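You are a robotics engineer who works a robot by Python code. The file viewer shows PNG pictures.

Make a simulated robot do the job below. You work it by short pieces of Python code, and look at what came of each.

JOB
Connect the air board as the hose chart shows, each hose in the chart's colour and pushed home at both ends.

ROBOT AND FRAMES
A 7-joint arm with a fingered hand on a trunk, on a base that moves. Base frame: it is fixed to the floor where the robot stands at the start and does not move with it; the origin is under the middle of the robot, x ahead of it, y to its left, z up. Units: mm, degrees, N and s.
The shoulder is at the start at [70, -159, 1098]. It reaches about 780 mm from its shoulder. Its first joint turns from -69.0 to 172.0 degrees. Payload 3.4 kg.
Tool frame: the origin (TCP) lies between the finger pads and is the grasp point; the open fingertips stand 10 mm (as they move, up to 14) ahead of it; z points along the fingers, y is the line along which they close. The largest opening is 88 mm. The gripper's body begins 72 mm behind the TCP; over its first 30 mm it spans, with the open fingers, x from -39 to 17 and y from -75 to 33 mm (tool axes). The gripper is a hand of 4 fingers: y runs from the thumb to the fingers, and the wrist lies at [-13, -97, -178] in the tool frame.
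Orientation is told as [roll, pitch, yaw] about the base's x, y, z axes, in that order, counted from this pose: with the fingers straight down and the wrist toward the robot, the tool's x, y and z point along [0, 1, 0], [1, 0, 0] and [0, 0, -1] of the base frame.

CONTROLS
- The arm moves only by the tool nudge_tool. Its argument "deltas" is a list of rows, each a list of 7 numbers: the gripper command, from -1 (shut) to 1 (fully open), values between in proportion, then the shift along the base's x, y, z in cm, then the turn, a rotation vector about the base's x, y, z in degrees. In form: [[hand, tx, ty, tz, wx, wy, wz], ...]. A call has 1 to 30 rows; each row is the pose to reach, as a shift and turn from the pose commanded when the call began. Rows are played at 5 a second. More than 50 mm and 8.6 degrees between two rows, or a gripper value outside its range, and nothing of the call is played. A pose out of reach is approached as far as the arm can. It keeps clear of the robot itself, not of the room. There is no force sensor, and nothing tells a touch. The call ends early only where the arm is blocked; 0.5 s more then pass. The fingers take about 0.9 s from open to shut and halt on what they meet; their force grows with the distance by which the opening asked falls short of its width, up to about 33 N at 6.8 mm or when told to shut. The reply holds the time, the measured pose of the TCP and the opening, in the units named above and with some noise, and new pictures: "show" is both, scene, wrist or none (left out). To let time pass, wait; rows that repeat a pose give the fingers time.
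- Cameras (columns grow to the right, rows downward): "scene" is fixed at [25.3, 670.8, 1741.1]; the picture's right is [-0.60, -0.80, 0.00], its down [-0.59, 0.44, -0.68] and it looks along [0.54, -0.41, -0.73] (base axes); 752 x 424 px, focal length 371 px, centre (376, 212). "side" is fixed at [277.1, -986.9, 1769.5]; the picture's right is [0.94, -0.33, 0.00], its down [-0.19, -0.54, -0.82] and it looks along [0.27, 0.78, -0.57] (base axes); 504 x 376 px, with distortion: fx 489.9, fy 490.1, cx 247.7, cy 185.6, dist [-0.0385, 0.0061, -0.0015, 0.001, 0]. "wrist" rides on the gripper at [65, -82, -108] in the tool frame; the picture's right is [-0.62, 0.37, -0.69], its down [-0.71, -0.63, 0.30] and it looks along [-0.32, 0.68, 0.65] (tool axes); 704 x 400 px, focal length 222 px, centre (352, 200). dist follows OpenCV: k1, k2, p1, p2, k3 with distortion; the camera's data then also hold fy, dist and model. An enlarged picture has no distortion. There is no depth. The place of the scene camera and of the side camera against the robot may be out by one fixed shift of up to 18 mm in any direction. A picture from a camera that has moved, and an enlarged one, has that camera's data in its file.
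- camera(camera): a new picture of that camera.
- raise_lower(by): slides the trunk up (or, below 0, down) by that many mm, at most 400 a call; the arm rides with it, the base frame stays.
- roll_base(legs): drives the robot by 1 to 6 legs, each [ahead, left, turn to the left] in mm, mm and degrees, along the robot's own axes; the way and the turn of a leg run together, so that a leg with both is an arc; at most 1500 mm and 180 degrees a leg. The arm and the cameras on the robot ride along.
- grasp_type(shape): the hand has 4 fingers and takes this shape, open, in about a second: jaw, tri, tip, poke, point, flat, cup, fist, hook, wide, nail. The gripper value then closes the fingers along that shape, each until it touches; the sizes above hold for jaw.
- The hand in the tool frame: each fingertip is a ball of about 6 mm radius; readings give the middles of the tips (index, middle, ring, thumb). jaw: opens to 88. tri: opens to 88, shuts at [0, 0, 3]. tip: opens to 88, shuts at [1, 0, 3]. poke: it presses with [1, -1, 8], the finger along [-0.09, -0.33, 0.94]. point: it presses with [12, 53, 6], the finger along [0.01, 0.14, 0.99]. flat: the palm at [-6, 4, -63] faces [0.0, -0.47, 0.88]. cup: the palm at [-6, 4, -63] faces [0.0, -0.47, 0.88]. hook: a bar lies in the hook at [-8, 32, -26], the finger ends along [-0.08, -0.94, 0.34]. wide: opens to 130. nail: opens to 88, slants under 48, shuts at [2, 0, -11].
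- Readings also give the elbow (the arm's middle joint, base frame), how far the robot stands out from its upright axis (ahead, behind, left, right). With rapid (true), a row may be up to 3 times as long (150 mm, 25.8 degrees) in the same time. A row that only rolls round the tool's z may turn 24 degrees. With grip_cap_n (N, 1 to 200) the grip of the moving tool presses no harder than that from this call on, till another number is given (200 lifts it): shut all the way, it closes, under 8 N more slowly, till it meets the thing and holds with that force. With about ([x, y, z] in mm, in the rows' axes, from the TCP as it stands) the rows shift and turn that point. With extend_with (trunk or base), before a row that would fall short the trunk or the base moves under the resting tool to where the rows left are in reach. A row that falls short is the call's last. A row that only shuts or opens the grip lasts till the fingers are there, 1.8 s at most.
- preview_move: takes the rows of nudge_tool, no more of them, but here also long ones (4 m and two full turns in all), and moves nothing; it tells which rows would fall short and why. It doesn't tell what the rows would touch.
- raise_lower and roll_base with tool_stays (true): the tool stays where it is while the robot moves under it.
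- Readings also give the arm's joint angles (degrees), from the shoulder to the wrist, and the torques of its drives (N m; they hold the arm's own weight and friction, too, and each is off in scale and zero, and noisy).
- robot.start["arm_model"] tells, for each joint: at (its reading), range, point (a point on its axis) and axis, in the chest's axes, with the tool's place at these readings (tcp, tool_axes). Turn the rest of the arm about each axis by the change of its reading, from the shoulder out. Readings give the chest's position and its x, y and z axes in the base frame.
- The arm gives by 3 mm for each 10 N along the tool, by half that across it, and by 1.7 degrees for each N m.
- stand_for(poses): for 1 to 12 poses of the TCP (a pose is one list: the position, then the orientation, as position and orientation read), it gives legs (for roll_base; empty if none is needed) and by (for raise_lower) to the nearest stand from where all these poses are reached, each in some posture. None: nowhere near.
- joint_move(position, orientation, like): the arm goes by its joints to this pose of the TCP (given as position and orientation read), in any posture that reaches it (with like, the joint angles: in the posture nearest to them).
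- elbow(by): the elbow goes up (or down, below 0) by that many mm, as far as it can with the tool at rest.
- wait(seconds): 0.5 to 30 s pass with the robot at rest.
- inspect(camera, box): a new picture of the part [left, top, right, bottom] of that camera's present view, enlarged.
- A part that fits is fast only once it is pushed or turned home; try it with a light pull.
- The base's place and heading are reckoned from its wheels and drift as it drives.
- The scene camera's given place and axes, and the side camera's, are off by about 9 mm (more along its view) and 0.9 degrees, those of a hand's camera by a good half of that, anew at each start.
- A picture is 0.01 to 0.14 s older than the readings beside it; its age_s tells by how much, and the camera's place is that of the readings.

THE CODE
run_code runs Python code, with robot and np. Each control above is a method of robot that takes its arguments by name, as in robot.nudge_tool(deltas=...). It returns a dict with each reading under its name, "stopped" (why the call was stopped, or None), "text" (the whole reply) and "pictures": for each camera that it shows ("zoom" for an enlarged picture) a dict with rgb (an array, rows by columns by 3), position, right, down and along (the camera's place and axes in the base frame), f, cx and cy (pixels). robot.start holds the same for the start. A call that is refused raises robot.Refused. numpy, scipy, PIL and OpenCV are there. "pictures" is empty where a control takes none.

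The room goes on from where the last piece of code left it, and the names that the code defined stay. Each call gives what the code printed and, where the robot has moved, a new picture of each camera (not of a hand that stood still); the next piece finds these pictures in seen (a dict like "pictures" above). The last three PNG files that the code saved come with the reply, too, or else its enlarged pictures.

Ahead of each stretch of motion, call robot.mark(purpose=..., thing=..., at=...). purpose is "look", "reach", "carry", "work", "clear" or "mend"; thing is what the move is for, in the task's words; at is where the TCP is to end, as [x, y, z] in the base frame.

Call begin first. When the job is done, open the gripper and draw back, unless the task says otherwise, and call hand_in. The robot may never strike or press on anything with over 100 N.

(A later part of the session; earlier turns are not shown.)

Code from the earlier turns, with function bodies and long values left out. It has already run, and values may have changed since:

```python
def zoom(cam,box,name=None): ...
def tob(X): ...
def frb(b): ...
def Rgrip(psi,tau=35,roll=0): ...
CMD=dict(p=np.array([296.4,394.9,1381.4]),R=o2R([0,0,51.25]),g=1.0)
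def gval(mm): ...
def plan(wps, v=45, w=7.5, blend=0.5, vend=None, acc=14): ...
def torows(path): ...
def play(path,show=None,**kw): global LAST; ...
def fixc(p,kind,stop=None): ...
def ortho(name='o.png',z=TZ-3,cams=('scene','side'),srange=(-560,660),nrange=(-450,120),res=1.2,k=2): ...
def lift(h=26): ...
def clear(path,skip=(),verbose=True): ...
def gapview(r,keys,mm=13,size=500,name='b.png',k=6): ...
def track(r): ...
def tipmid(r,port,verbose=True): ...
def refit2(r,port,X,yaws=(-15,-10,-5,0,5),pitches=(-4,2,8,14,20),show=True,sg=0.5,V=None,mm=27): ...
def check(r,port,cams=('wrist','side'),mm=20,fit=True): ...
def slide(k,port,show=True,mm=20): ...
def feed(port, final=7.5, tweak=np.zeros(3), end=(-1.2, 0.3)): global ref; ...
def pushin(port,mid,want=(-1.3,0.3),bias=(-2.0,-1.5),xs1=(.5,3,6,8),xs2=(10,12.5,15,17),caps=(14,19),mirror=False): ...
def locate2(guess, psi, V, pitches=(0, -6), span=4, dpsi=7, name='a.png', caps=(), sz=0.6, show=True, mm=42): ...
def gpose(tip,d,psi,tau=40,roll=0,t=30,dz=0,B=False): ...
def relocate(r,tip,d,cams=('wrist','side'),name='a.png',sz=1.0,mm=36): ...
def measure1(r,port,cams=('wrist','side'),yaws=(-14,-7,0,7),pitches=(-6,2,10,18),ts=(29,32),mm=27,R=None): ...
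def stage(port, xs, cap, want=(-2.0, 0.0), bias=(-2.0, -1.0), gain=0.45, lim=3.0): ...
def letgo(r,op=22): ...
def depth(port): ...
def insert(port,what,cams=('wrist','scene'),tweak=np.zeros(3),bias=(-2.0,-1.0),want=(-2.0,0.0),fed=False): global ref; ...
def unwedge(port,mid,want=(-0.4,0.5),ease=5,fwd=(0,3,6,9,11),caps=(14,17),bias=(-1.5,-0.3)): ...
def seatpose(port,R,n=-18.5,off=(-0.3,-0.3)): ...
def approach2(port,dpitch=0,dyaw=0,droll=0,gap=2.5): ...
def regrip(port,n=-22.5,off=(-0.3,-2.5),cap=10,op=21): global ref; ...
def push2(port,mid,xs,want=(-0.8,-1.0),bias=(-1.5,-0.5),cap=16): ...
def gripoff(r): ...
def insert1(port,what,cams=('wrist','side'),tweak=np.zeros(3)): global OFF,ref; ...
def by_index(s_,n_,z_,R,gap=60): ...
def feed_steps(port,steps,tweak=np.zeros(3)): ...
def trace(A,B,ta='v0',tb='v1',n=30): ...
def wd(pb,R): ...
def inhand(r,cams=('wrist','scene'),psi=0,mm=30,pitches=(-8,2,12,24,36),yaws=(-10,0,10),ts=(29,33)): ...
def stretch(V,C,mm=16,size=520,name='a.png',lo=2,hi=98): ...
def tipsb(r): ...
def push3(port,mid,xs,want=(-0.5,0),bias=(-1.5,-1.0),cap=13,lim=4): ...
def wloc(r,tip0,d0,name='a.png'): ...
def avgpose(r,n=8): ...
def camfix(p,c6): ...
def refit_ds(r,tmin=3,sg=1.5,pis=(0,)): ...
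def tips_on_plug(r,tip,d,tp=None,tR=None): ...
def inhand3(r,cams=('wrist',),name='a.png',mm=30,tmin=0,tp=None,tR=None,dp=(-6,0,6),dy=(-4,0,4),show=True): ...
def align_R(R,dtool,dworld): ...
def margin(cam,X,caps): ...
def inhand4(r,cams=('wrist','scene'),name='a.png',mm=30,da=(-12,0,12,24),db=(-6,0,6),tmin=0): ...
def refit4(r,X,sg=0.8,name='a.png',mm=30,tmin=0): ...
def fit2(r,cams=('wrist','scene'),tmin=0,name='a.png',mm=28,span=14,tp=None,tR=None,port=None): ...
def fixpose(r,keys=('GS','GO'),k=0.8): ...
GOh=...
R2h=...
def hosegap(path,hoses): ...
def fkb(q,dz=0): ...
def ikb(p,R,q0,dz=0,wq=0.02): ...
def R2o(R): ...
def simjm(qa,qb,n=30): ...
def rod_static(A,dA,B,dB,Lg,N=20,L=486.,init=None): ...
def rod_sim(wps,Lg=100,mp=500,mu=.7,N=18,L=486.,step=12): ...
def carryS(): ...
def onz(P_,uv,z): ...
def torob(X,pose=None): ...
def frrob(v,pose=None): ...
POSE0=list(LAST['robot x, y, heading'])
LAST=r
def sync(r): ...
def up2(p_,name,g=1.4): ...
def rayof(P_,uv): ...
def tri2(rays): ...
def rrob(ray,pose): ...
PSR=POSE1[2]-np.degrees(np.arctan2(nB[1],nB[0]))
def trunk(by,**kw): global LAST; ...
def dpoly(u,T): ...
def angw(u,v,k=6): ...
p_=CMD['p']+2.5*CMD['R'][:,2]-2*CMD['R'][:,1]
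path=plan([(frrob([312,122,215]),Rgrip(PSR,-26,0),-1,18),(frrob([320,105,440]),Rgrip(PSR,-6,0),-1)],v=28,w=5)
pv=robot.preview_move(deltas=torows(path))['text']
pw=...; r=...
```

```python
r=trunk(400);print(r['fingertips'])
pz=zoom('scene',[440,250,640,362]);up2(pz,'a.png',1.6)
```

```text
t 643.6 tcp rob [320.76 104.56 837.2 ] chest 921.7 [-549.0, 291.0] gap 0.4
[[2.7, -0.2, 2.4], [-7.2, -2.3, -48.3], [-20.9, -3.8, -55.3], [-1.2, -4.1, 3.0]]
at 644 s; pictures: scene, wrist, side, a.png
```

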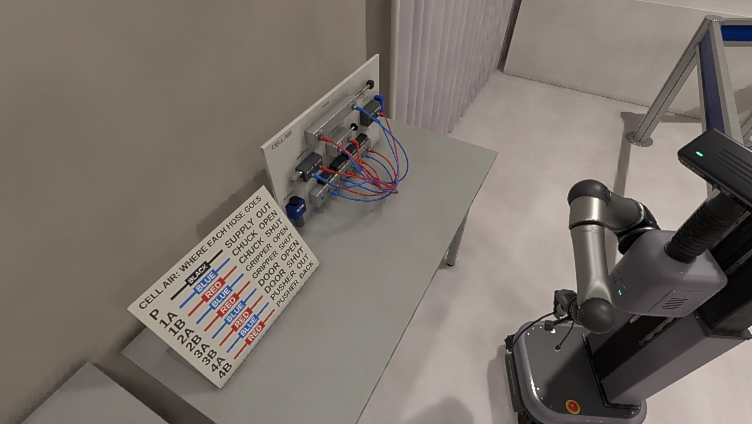

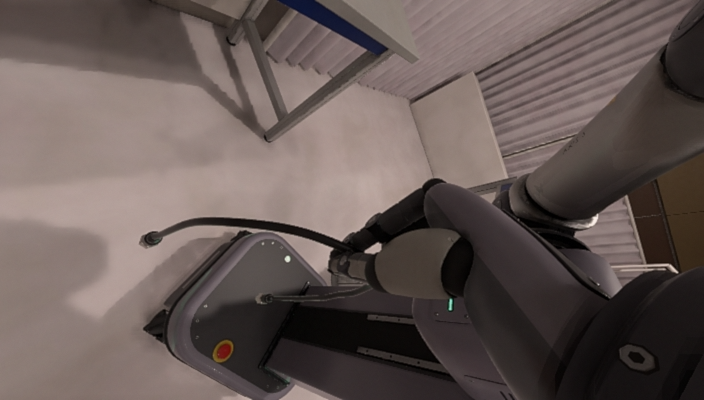

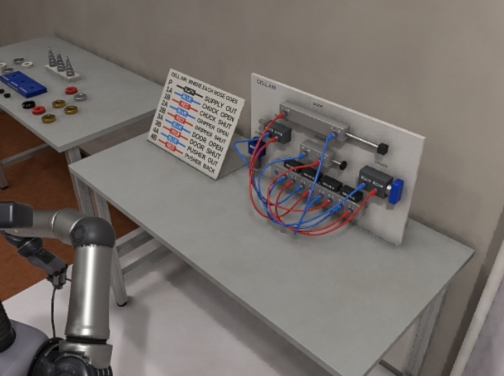

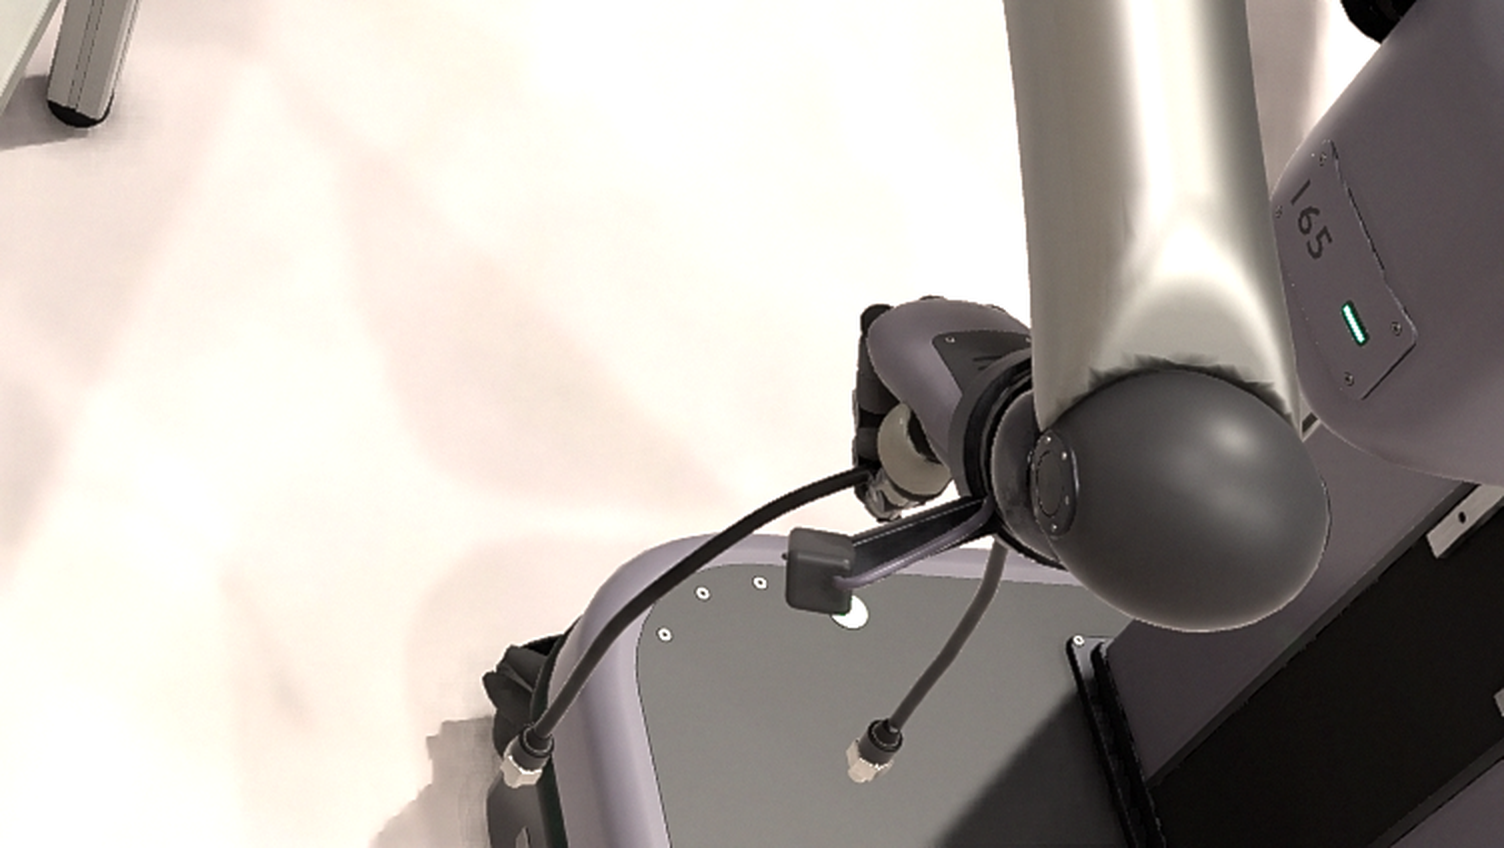

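```python
PZ=fixc(pz,'scene');Wn=fixc(seen['wrist'],'wrist')
for a,b in (((520,775),(146,242)),((866,768),(260,300))):
    X_,e_=tri2([rayof(PZ,np.array(a)/2),rayof(Wn,b)]);print(torob(X_)-torob(r['position']),e_)
r=trunk(255);print(r['fingertips'])
```

```text
[  76.98   19.93 -209.1 ] [np.float64(1.8), np.float64(1.8)]
[ -81.19  -10.27 -243.75] [np.float64(4.4), np.float64(4.4)]
t 650.4 tcp rob [ 321.31  105.   1093.  ] chest 1179.8 [-804.0, 36.0] gap 0.4
[[2.7, -0.2, 2.4], [-7.2, -2.3, -48.3], [-20.9, -3.8, -55.3], [-1.2, -4.1, 3.0]]
at 650 s; pictures: scene, wrist, side
```

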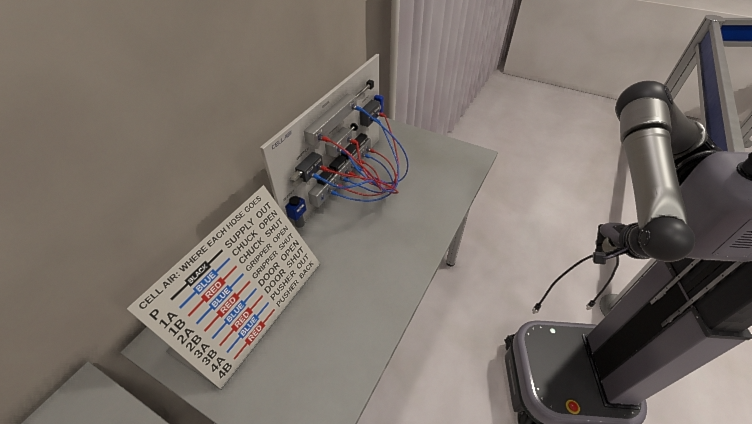

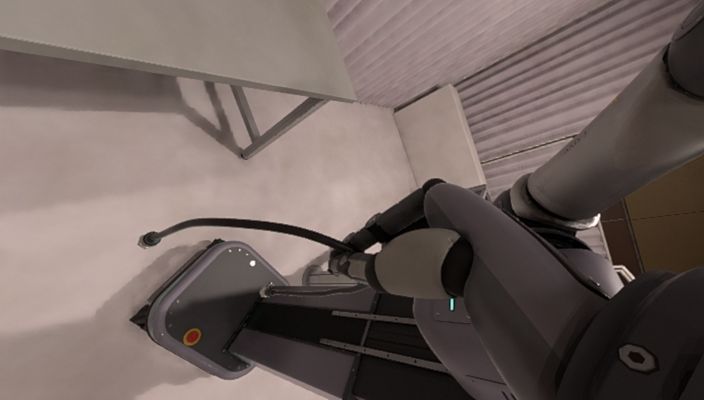

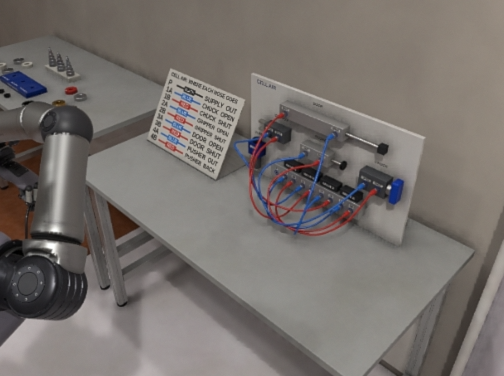

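```python
v=torob([POSE0[0],POSE0[1],0]);print(v,LAST['robot x, y, heading'])
robot.mark(purpose='mend',thing='black hose back onto the table',at=frb([-230,-330,800]).tolist())
r=robot.roll_base(legs=[[float(v[0]),float(v[1]),float(POSE0[2]-LAST['robot x, y, heading'][2])]]);LAST=r;sync(r);print(r['text']);print(tob(r['position']))
```

```text
[399.04   0.18   0.  ] [1.1, -306.9, 51.2]
clock: 660.8
position: [372.2, 322.2, 1094.0]
orientation: [-6.0, -0.2, -38.8]
finger_gap: 0.4
shape: tip
fingertips: [[2.7, -0.2, 2.4], [-7.2, -2.3, -48.3], [-20.9, -3.8, -55.3], [-1.2, -4.1, 3.0]]
joint angles: [129.2, -11.0, 73.7, 87.5, 134.1, 109.7, -6.2]
joint torques: [8.06, 4.3, 3.92, -2.78, 0.0, 0.5, -0.03]
elbow: [488.4, 176.8, 1341.9]
trunk travel left (down, up): [-802.0, 38.0]
robot x, y, heading: [250.9, 6.6, 51.3]
stands out: [420.0, 256.0, 260.0, 250.0]
chest position: [253.0, 7.9, 1179.3]
chest axes: [[0.6278, 0.7783, -0.0021], [-0.7783, 0.6278, 0.0001], [0.0014, 0.0016, 1.0]]
[-220.97 -414.73 1094.  ]
at 661 s; pictures: scene, wrist, side
```

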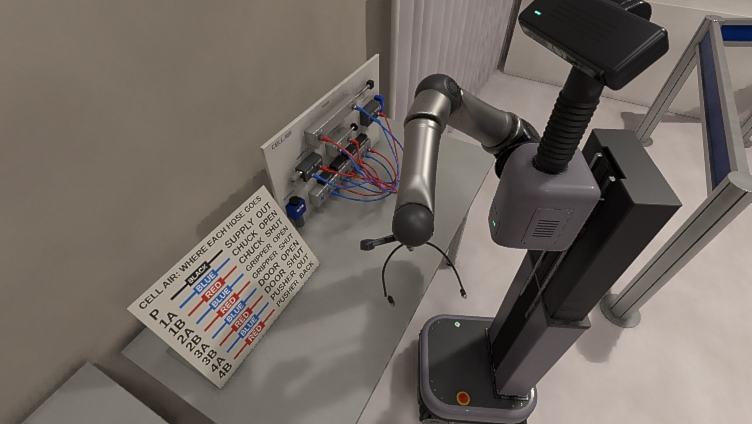

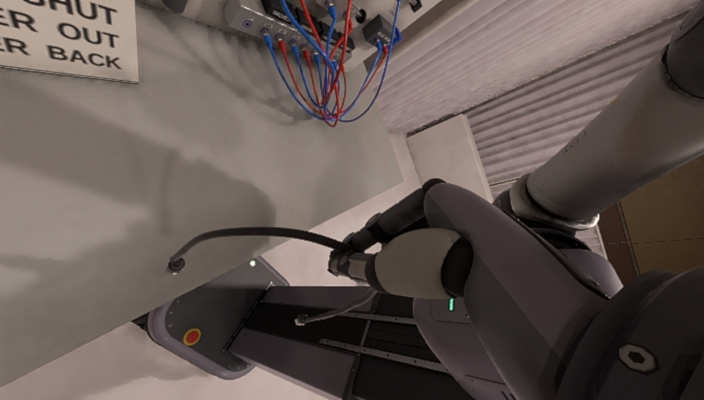

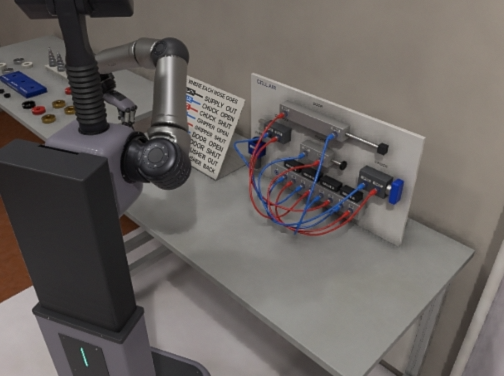

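```python
m_=np.array([-190,-150.]);bk=np.array([np.sin(np.radians(25)),-np.cos(np.radians(25))])
def at_(b,z): return frb([*(m_+b*bk),z])
Rl=Rgrip(115,-3,0)
lay=[(at_(10,1085),Rl,-1,22),(at_(12,1040),Rl,-1,14),(at_(80,1008),Rl,-1,22),(at_(157,966),Rl,-1,24),(at_(212,902),Rl,-1,24),(at_(238,835),Rl,-1,22),(at_(243,798),Rl,-1,12)]
path=plan(lay,v=22,w=5);print(len(path));clear(path);print(hosegap(path,[GOh,R2h]))
for i in range(0,1):
    sub=path[1::2]+[path[-1]];print(robot.preview_move(deltas=torows(sub))['text'])
```

```text
41
clear [('table', (np.float64(37.4), 'kn2', 40)), ('board', (np.float64(154.3), 'kn6', 20)), ('chart', (np.float64(162.5), 'kn6', 21)), ('plugGO', (np.float64(166.7), 'kn5', 23))]
(np.float64(102.5), 'kn5', 25, 0)
every row is in reach
fingertips at the last pose, as now bent (base frame): [[469.0, 224.0, 796.0], [472.0, 218.0, 847.0], [482.0, 208.0, 854.0], [468.0, 219.0, 795.0]]
at 664 s; pictures: scene, wrist, side
```

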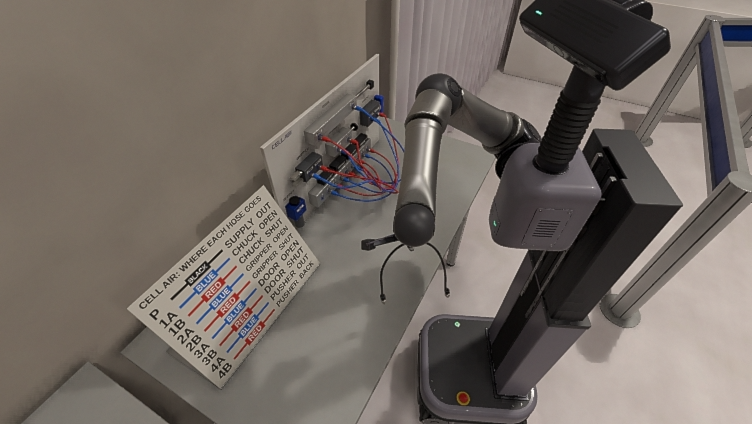

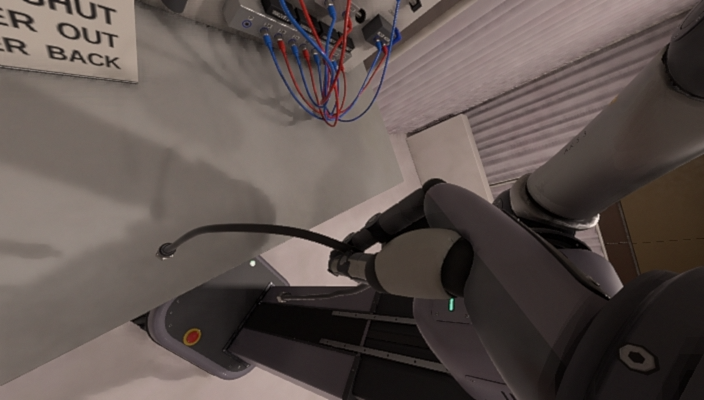

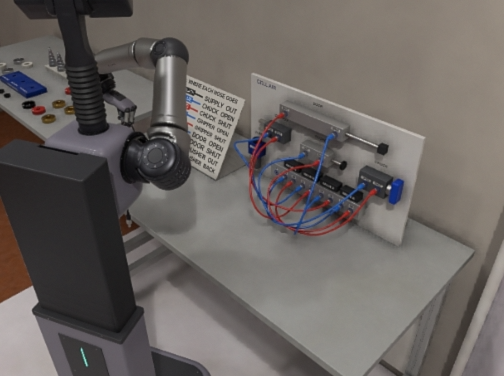

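```python
r=play(plan([(at_(10,1085),Rl,-1,22),(at_(14,1032),Rl,-1,14)],v=22,w=5));print(r['fingertips'])
pz=zoom('scene',[250,170,450,283]);up2(pz,'a.png',1.5)
```

```text
t 672.6 tcp [-184.66 -162.54 1033.  ] err [-0.57  0.15  1.  ] [ 0.22 -0.05 -0.24] gap 0.4 q [124  29  56 107  75  59 -98] elbow [ 134. -282. 1304.] chest z 1178.5
[[2.7, -0.2, 2.4], [-7.2, -2.3, -48.3], [-20.9, -3.8, -55.3], [-1.2, -4.1, 3.0]]
at 673 s; pictures: scene, wrist, side, a.png
```

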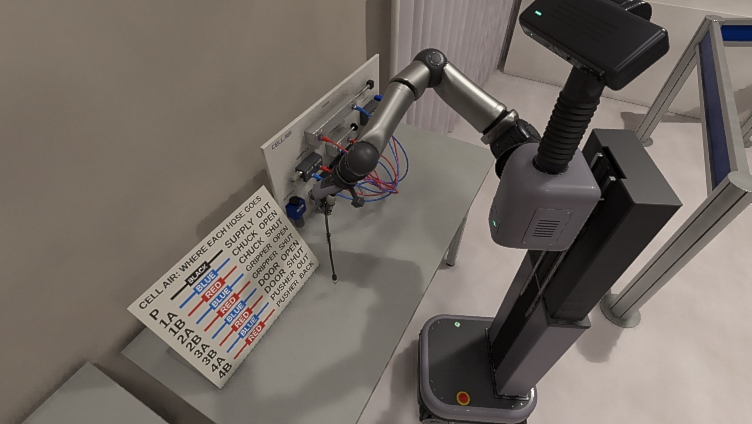

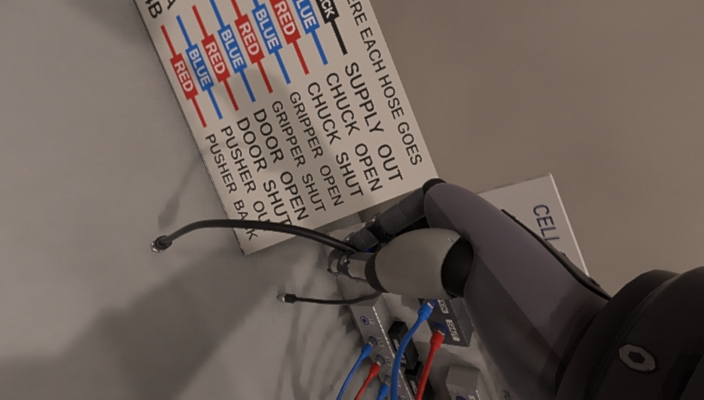

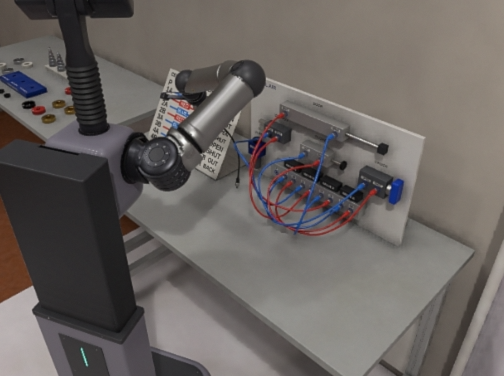

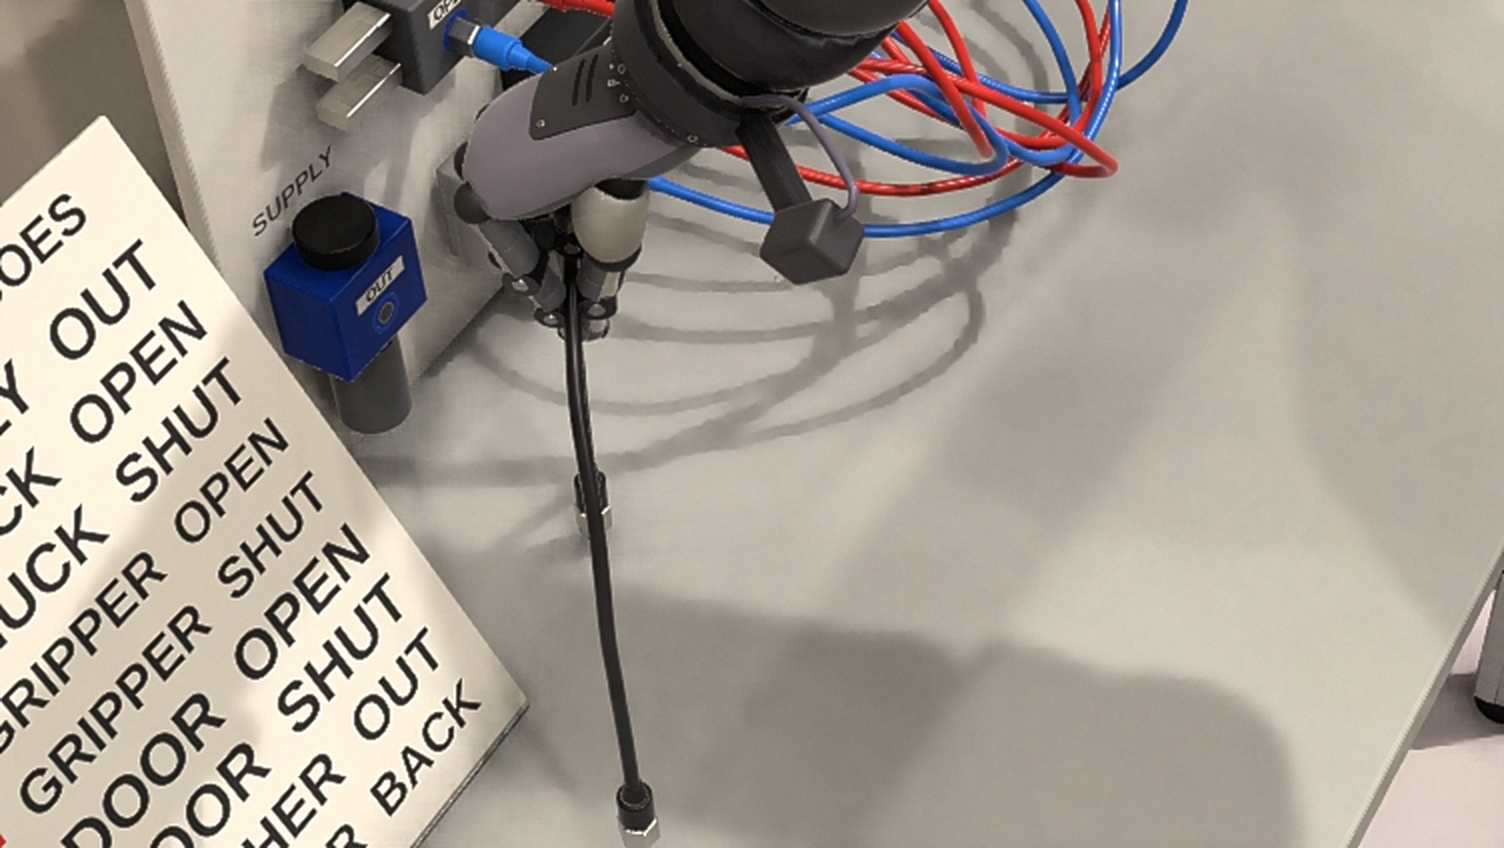

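```python
path=plan([(at_(35,1008),Rl,-1,14),(at_(90,990),Rl,-1,22),(at_(157,955),Rl,-1,24),(at_(210,895),Rl,-1,24),(at_(236,832),Rl,-1,22),(at_(242,798),Rl,-1,12)],v=22,w=5)
r=play(path);print(r['fingertips']);tipsb(r)
pz=zoom('scene',[270,190,490,314]);up2(pz,'a.png',1.5)
```

```text
t 679.1 tcp [ -90.35 -369.88  798.4 ] err [-2.63 -0.56  0.4 ] [ 0.22 -0.05 -0.24] gap 0.4 q [ 94  15  37 136  25  83 -39] elbow [  58. -258. 1167.] chest z 1171.4
[[2.7, -0.2, 2.4], [-7.2, -2.3, -48.3], [-20.9, -3.8, -55.3], [-1.2, -4.1, 3.0]]
index [ -92.61 -371.14  795.87] thumb [ -87.41 -373.03  795.45]
at 679 s; pictures: scene, wrist, side, a.png
```

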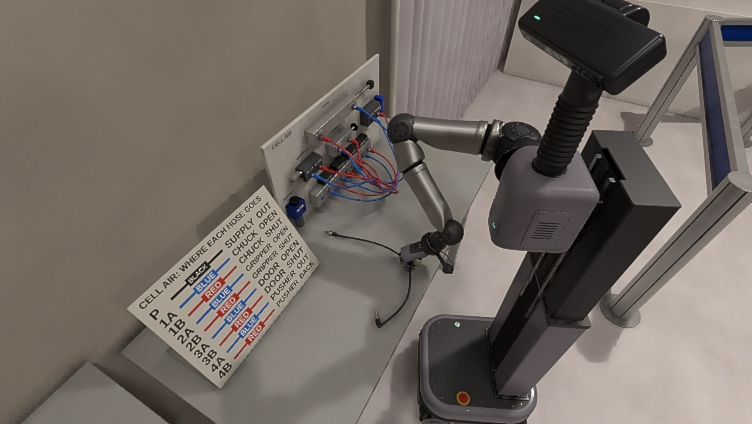

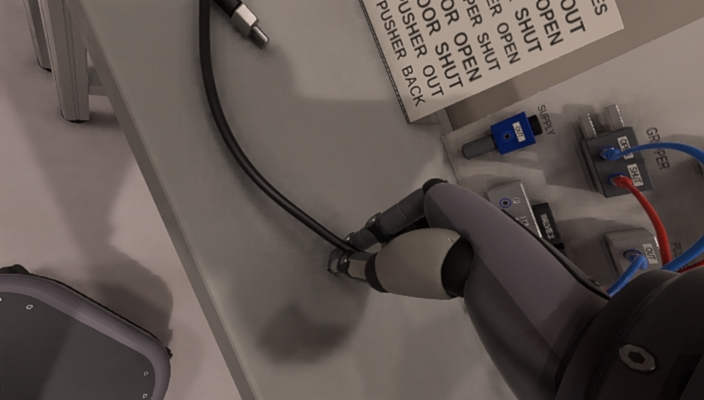

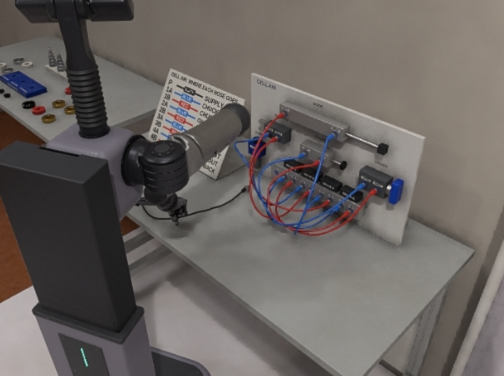

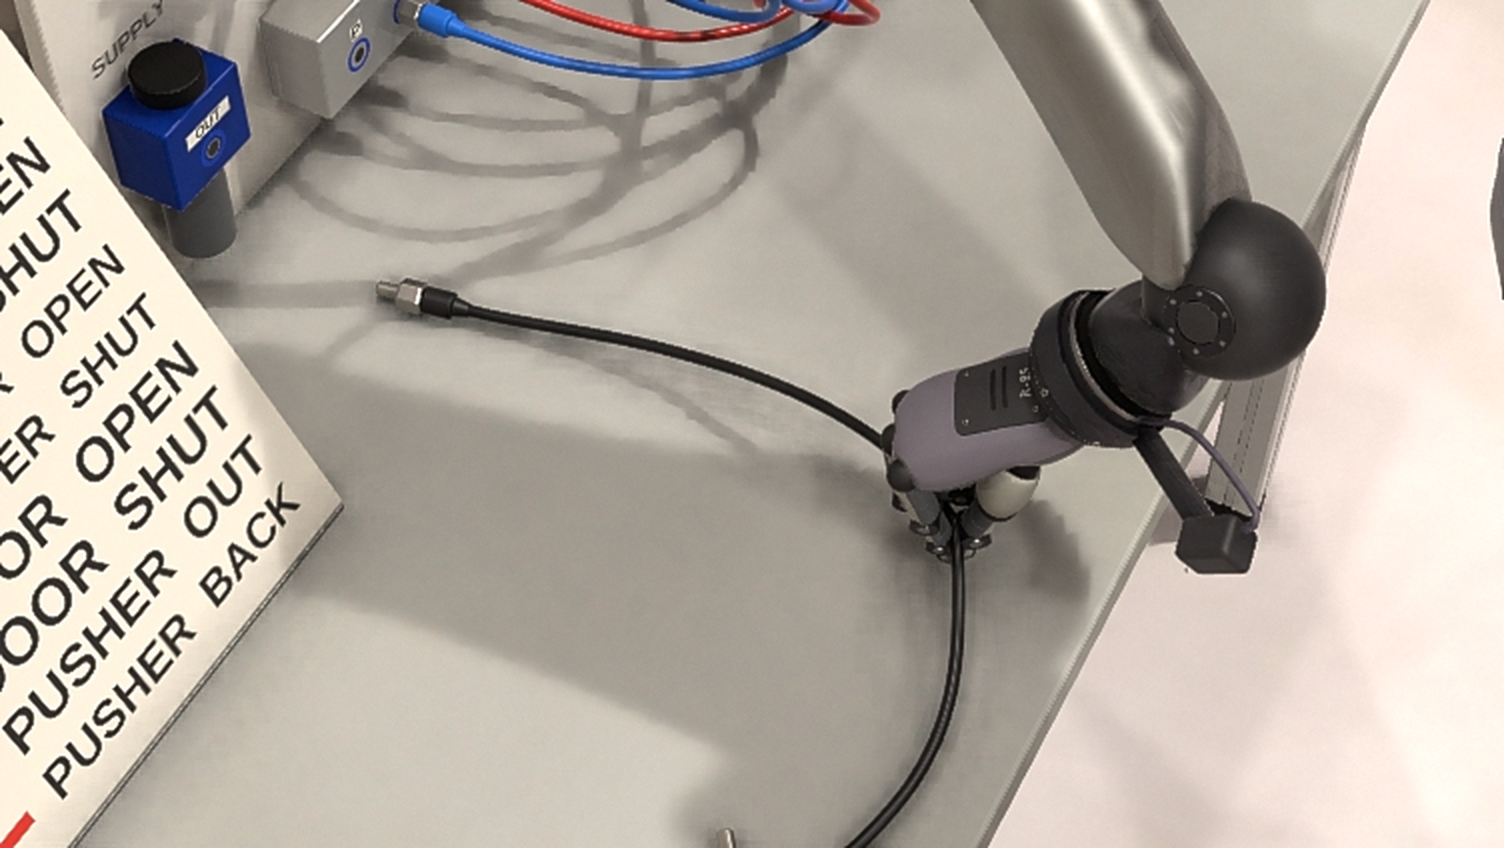

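```python
pz=zoom('scene',[340,270,460,338]);up2(pz,'a.png',1.5)
ortho('b.png',z=786,cams=('scene',),srange=(-480,160),nrange=(-470,20),res=0.6)
```

```text
at 679 s; pictures: a.png, b.png
```

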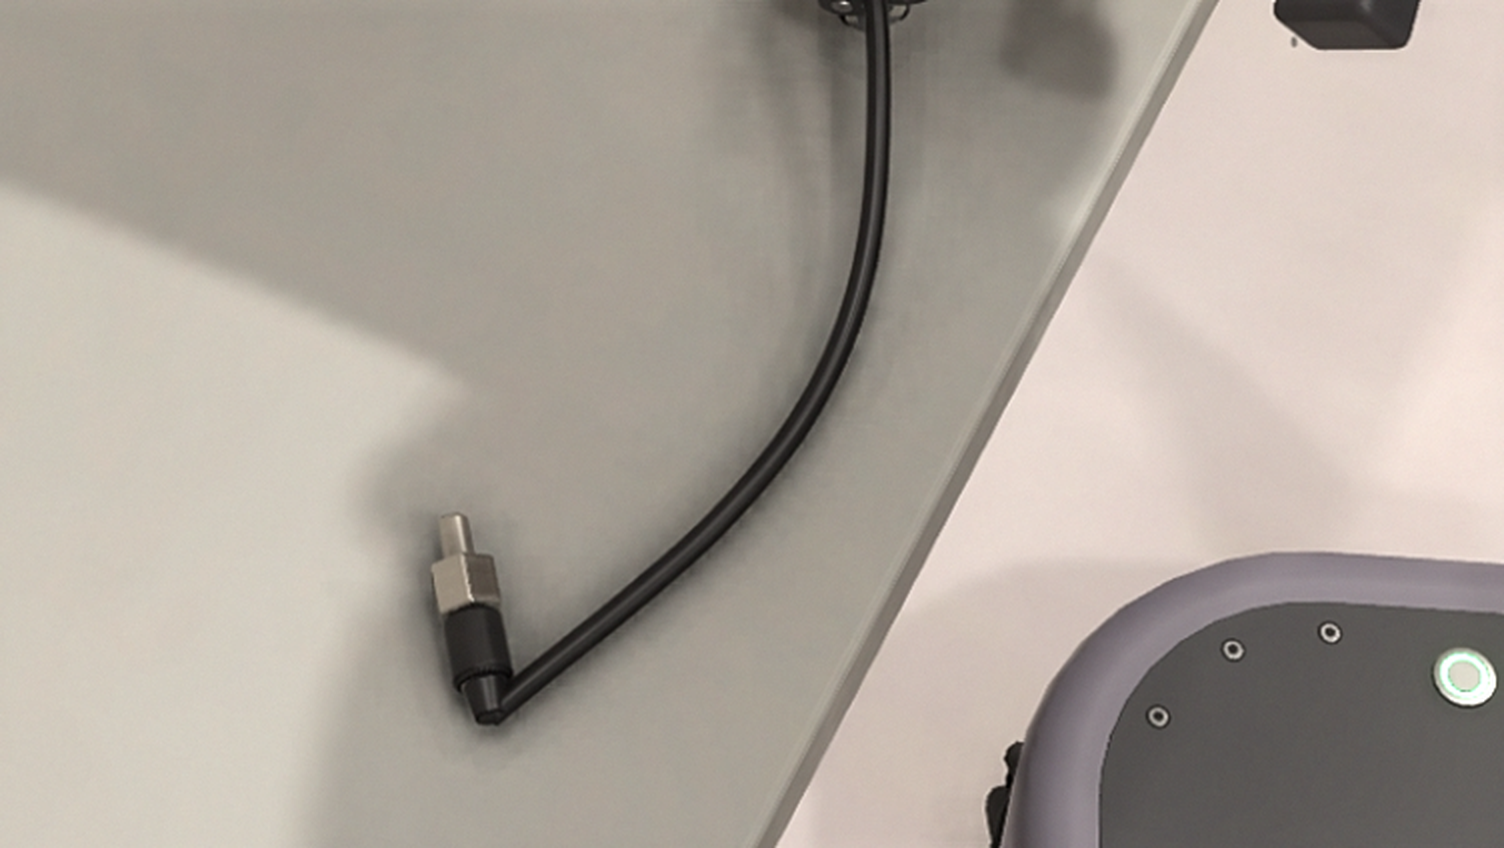

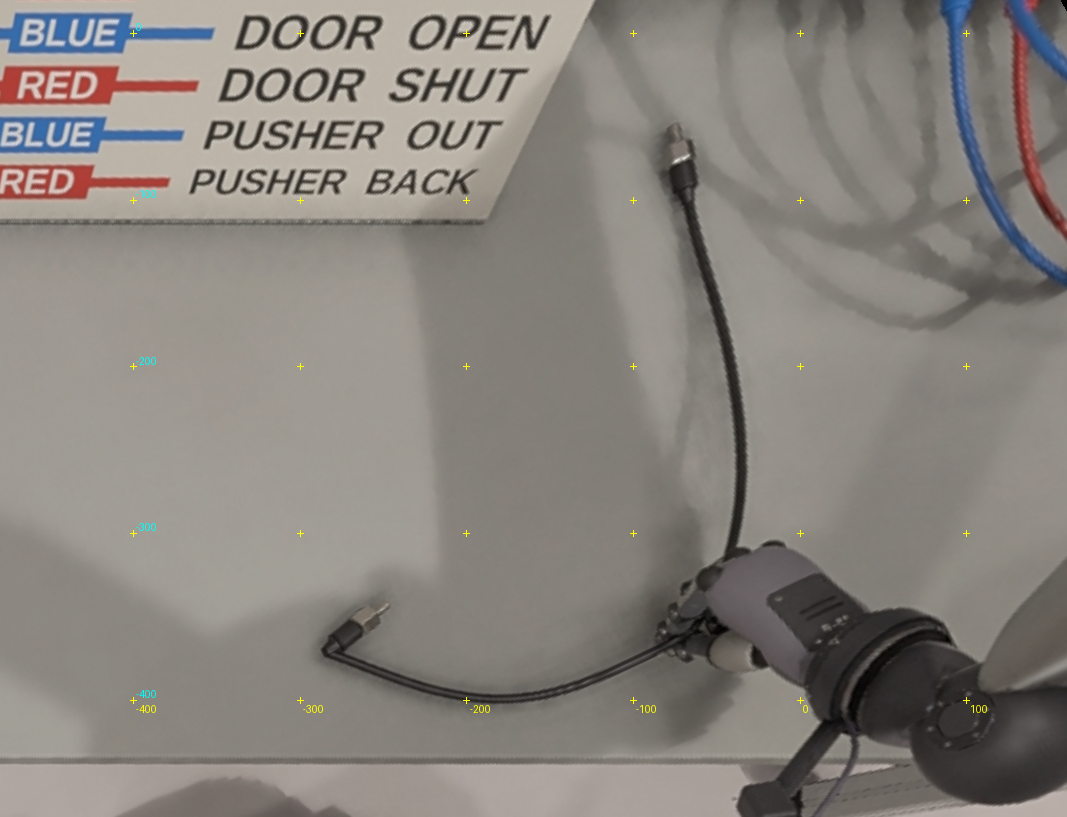

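```python
path=plan([(frb([-85,-335,880]),Rl,-1,20),(frb([-100,-245,972]),Rl,-1,20)],v=20);clear(path);print(hosegap(path,[GOh,R2h]))
path2=plan([(frb([-85,-335,880]),Rl,-1,20),(frb([-100,-245,972]),Rl,-1,20),(frb([-25,-300,915]),Rl,-1,20),(frb([25,-338,830]),Rl,-1,20),(frb([30,-342,798]),Rl,-1,20)],v=20);print(hosegap(path2,[GOh,R2h]))
pv=robot.preview_move(deltas=torows(path2))['text'];print(pv[:300])
if pv.startswith('every row'):
    r=play(path);pz=zoom('scene',[280,190,480,303]);up2(pz,'a.png',1.5)
```

```text
clear [('table', (np.float64(43.2), 'kn2', 0)), ('plugGO', (np.float64(160.0), 'kn6', 12)), ('plugGS', (np.float64(174.7), 'kn6', 12)), ('plugDS', (np.float64(193.0), 'kn6', 12))]
(np.float64(64.2), 'kn6', 12, 0)
(np.float64(64.6), 'kn6', 13, 0)
would fall short: row 15, 16, 17, 18, 19, 20, 21, 22, 23, 24, 25, 26 (row 15: joint 4 at its end (1 is at the shoulder); short by 3.0 mm and 0.0 degrees; the last pose is in reach with the trunk moved by -400.0 mm; with extend_with the robot looks for a place from which the rows are in reach)
finger
at 679 s; pictures: scene, wrist, side
```

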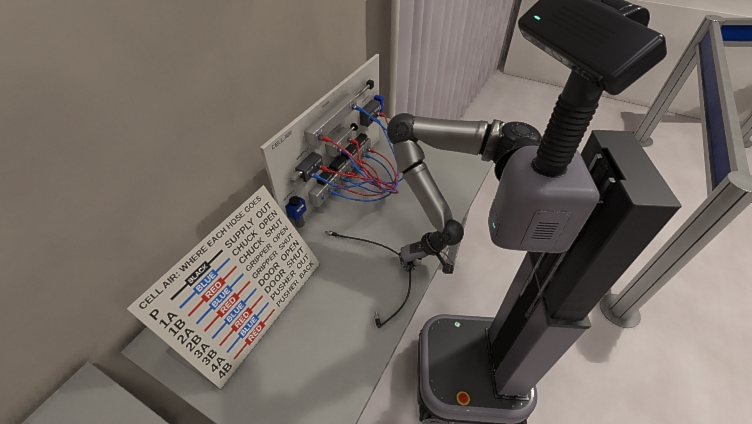

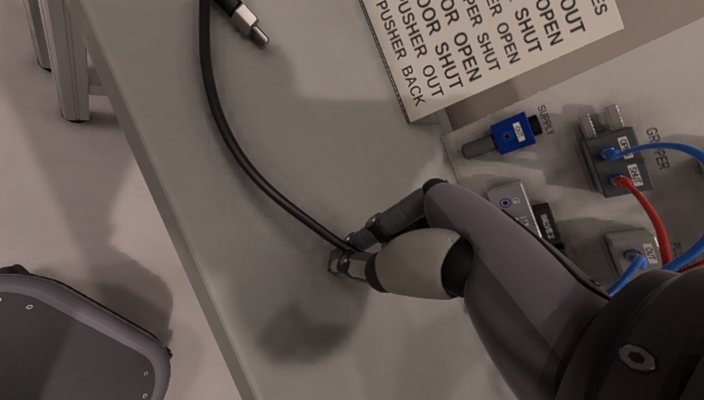

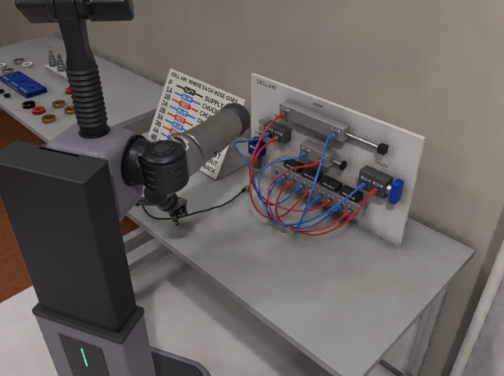

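```python
up_=[(frb([-88,-335,880]),Rgrip(105,-8,0),-1,20),(frb([-105,-245,972]),Rgrip(95,-14,0),-1,20)]
dn_=[(frb([-35,-295,912]),Rgrip(88,-18,0),-1,20),(frb([20,-335,830]),Rgrip(84,-20,0),-1,20),(frb([26,-340,798]),Rgrip(84,-20,0),-1,14)]
path2=plan(up_+dn_,v=20);clear(path2);print(hosegap(path2,[GOh,R2h]))
pv=robot.preview_move(deltas=torows(path2))['text'];print(pv[:300])
if pv.startswith('every row'):
    r=play(plan(up_,v=20));pz=zoom('scene',[280,190,480,303]);up2(pz,'a.png',1.5)
```

```text
clear [('table', (np.float64(35.1), 'ix', 25)), ('plugGO', (np.float64(177.1), 'kn6', 12)), ('plugGS', (np.float64(188.4), 'kn6', 12)), ('plugDS', (np.float64(210.0), 'kn6', 12))]
(np.float64(73.3), 'kn6', 13, 0)
every row is in reach
fingertips at the last pose, as now bent (base frame): [[547.0, 136.0, 795.0], [542.0, 143.0, 846.0], [544.0, 132.0, 857.0], [544.0, 131.0, 795.0]]
t 682.3 tcp [-107.56 -245.59  972.6 ] err [-2.56 -0.59  0.6 ] [0.26 0.16 0.06] gap 0.4 q [120  27  56 125  71  86 -68] elbow [ 119. -275. 1288.] chest z 1172.2
at 682 s; pictures: scene, wrist, side, a.png
```

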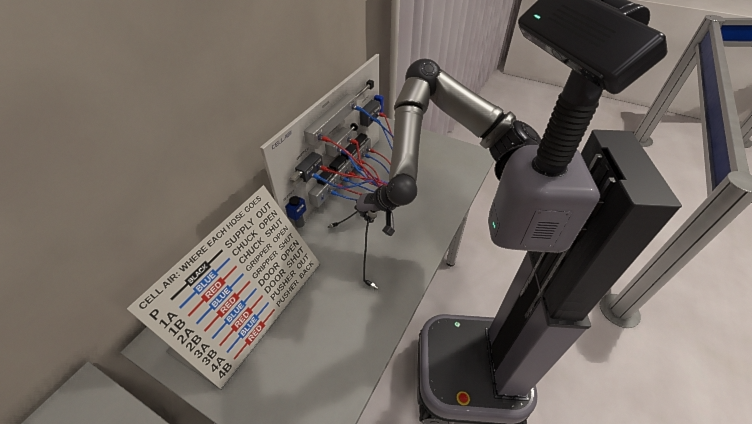

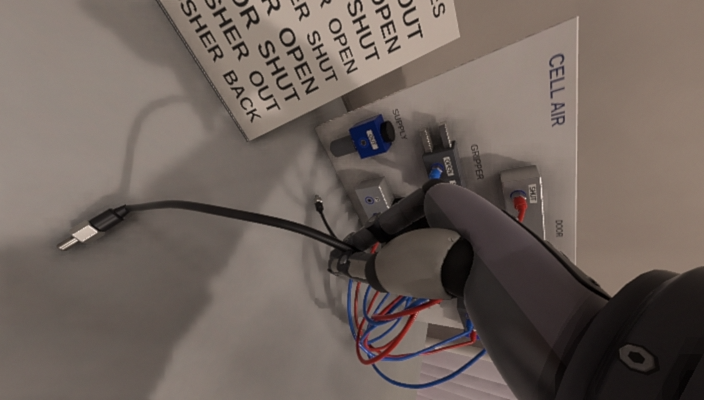

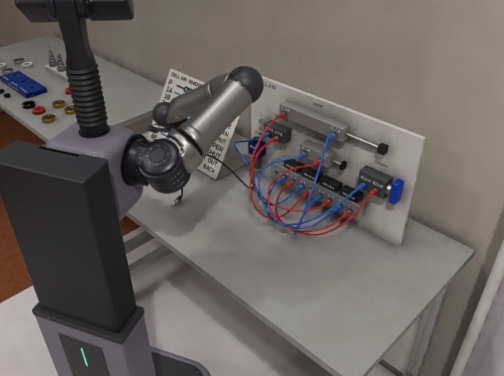

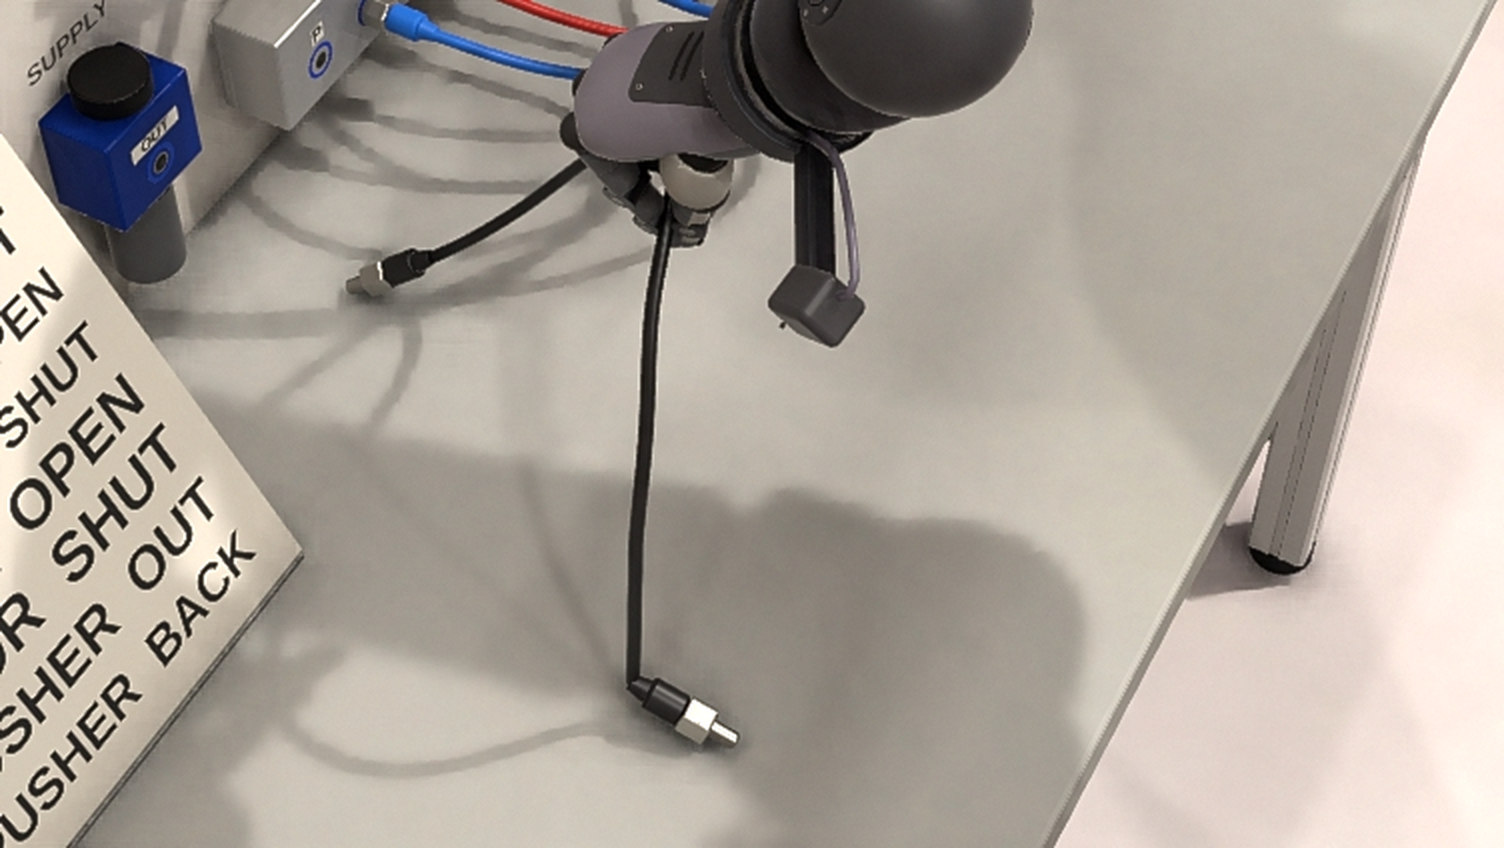

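```python
dn_=[(frb([-25,-280,925]),Rgrip(85,-19,0),-1,20),(frb([45,-318,850]),Rgrip(77,-24,0),-1,20),(frb([66,-333,799]),Rgrip(75,-25,0),-1,14)]
path=plan(dn_,v=20);clear(path);print(hosegap(path,[GOh,R2h]))
pv=robot.preview_move(deltas=torows(path))['text'];print(pv[:300])
if pv.startswith('every row'):
    r=play(path);ortho('b.png',z=786,cams=('scene','side'),srange=(-400,240),nrange=(-470,20),res=0.8)
```

```text
clear [('table', (np.float64(34.6), 'ix', 16)), ('plugGO', (np.float64(169.1), 'kn6', 0)), ('plugGS', (np.float64(182.3), 'kn6', 1)), ('plugDS', (np.float64(200.5), 'kn6', 0))]
(np.float64(65.9), 'kn6', 2, 0)
every row is in reach
fingertips at the last pose, as now bent (base frame): [[571.0, 103.0, 796.0], [566.0, 115.0, 846.0], [566.0, 105.0, 858.0], [567.0, 99.0, 797.0]]
t 687.2 tcp [  63.  -334.3  799.5] err [-3.  -1.3  0.5] [ 0.18  0.14 -0.14] gap 0.4 q [ 94  26  33 132  54  93 -30] elbow [ 118. -249. 1169.] chest z 1177.4
at 688 s; pictures: scene, wrist, side, b.png
```

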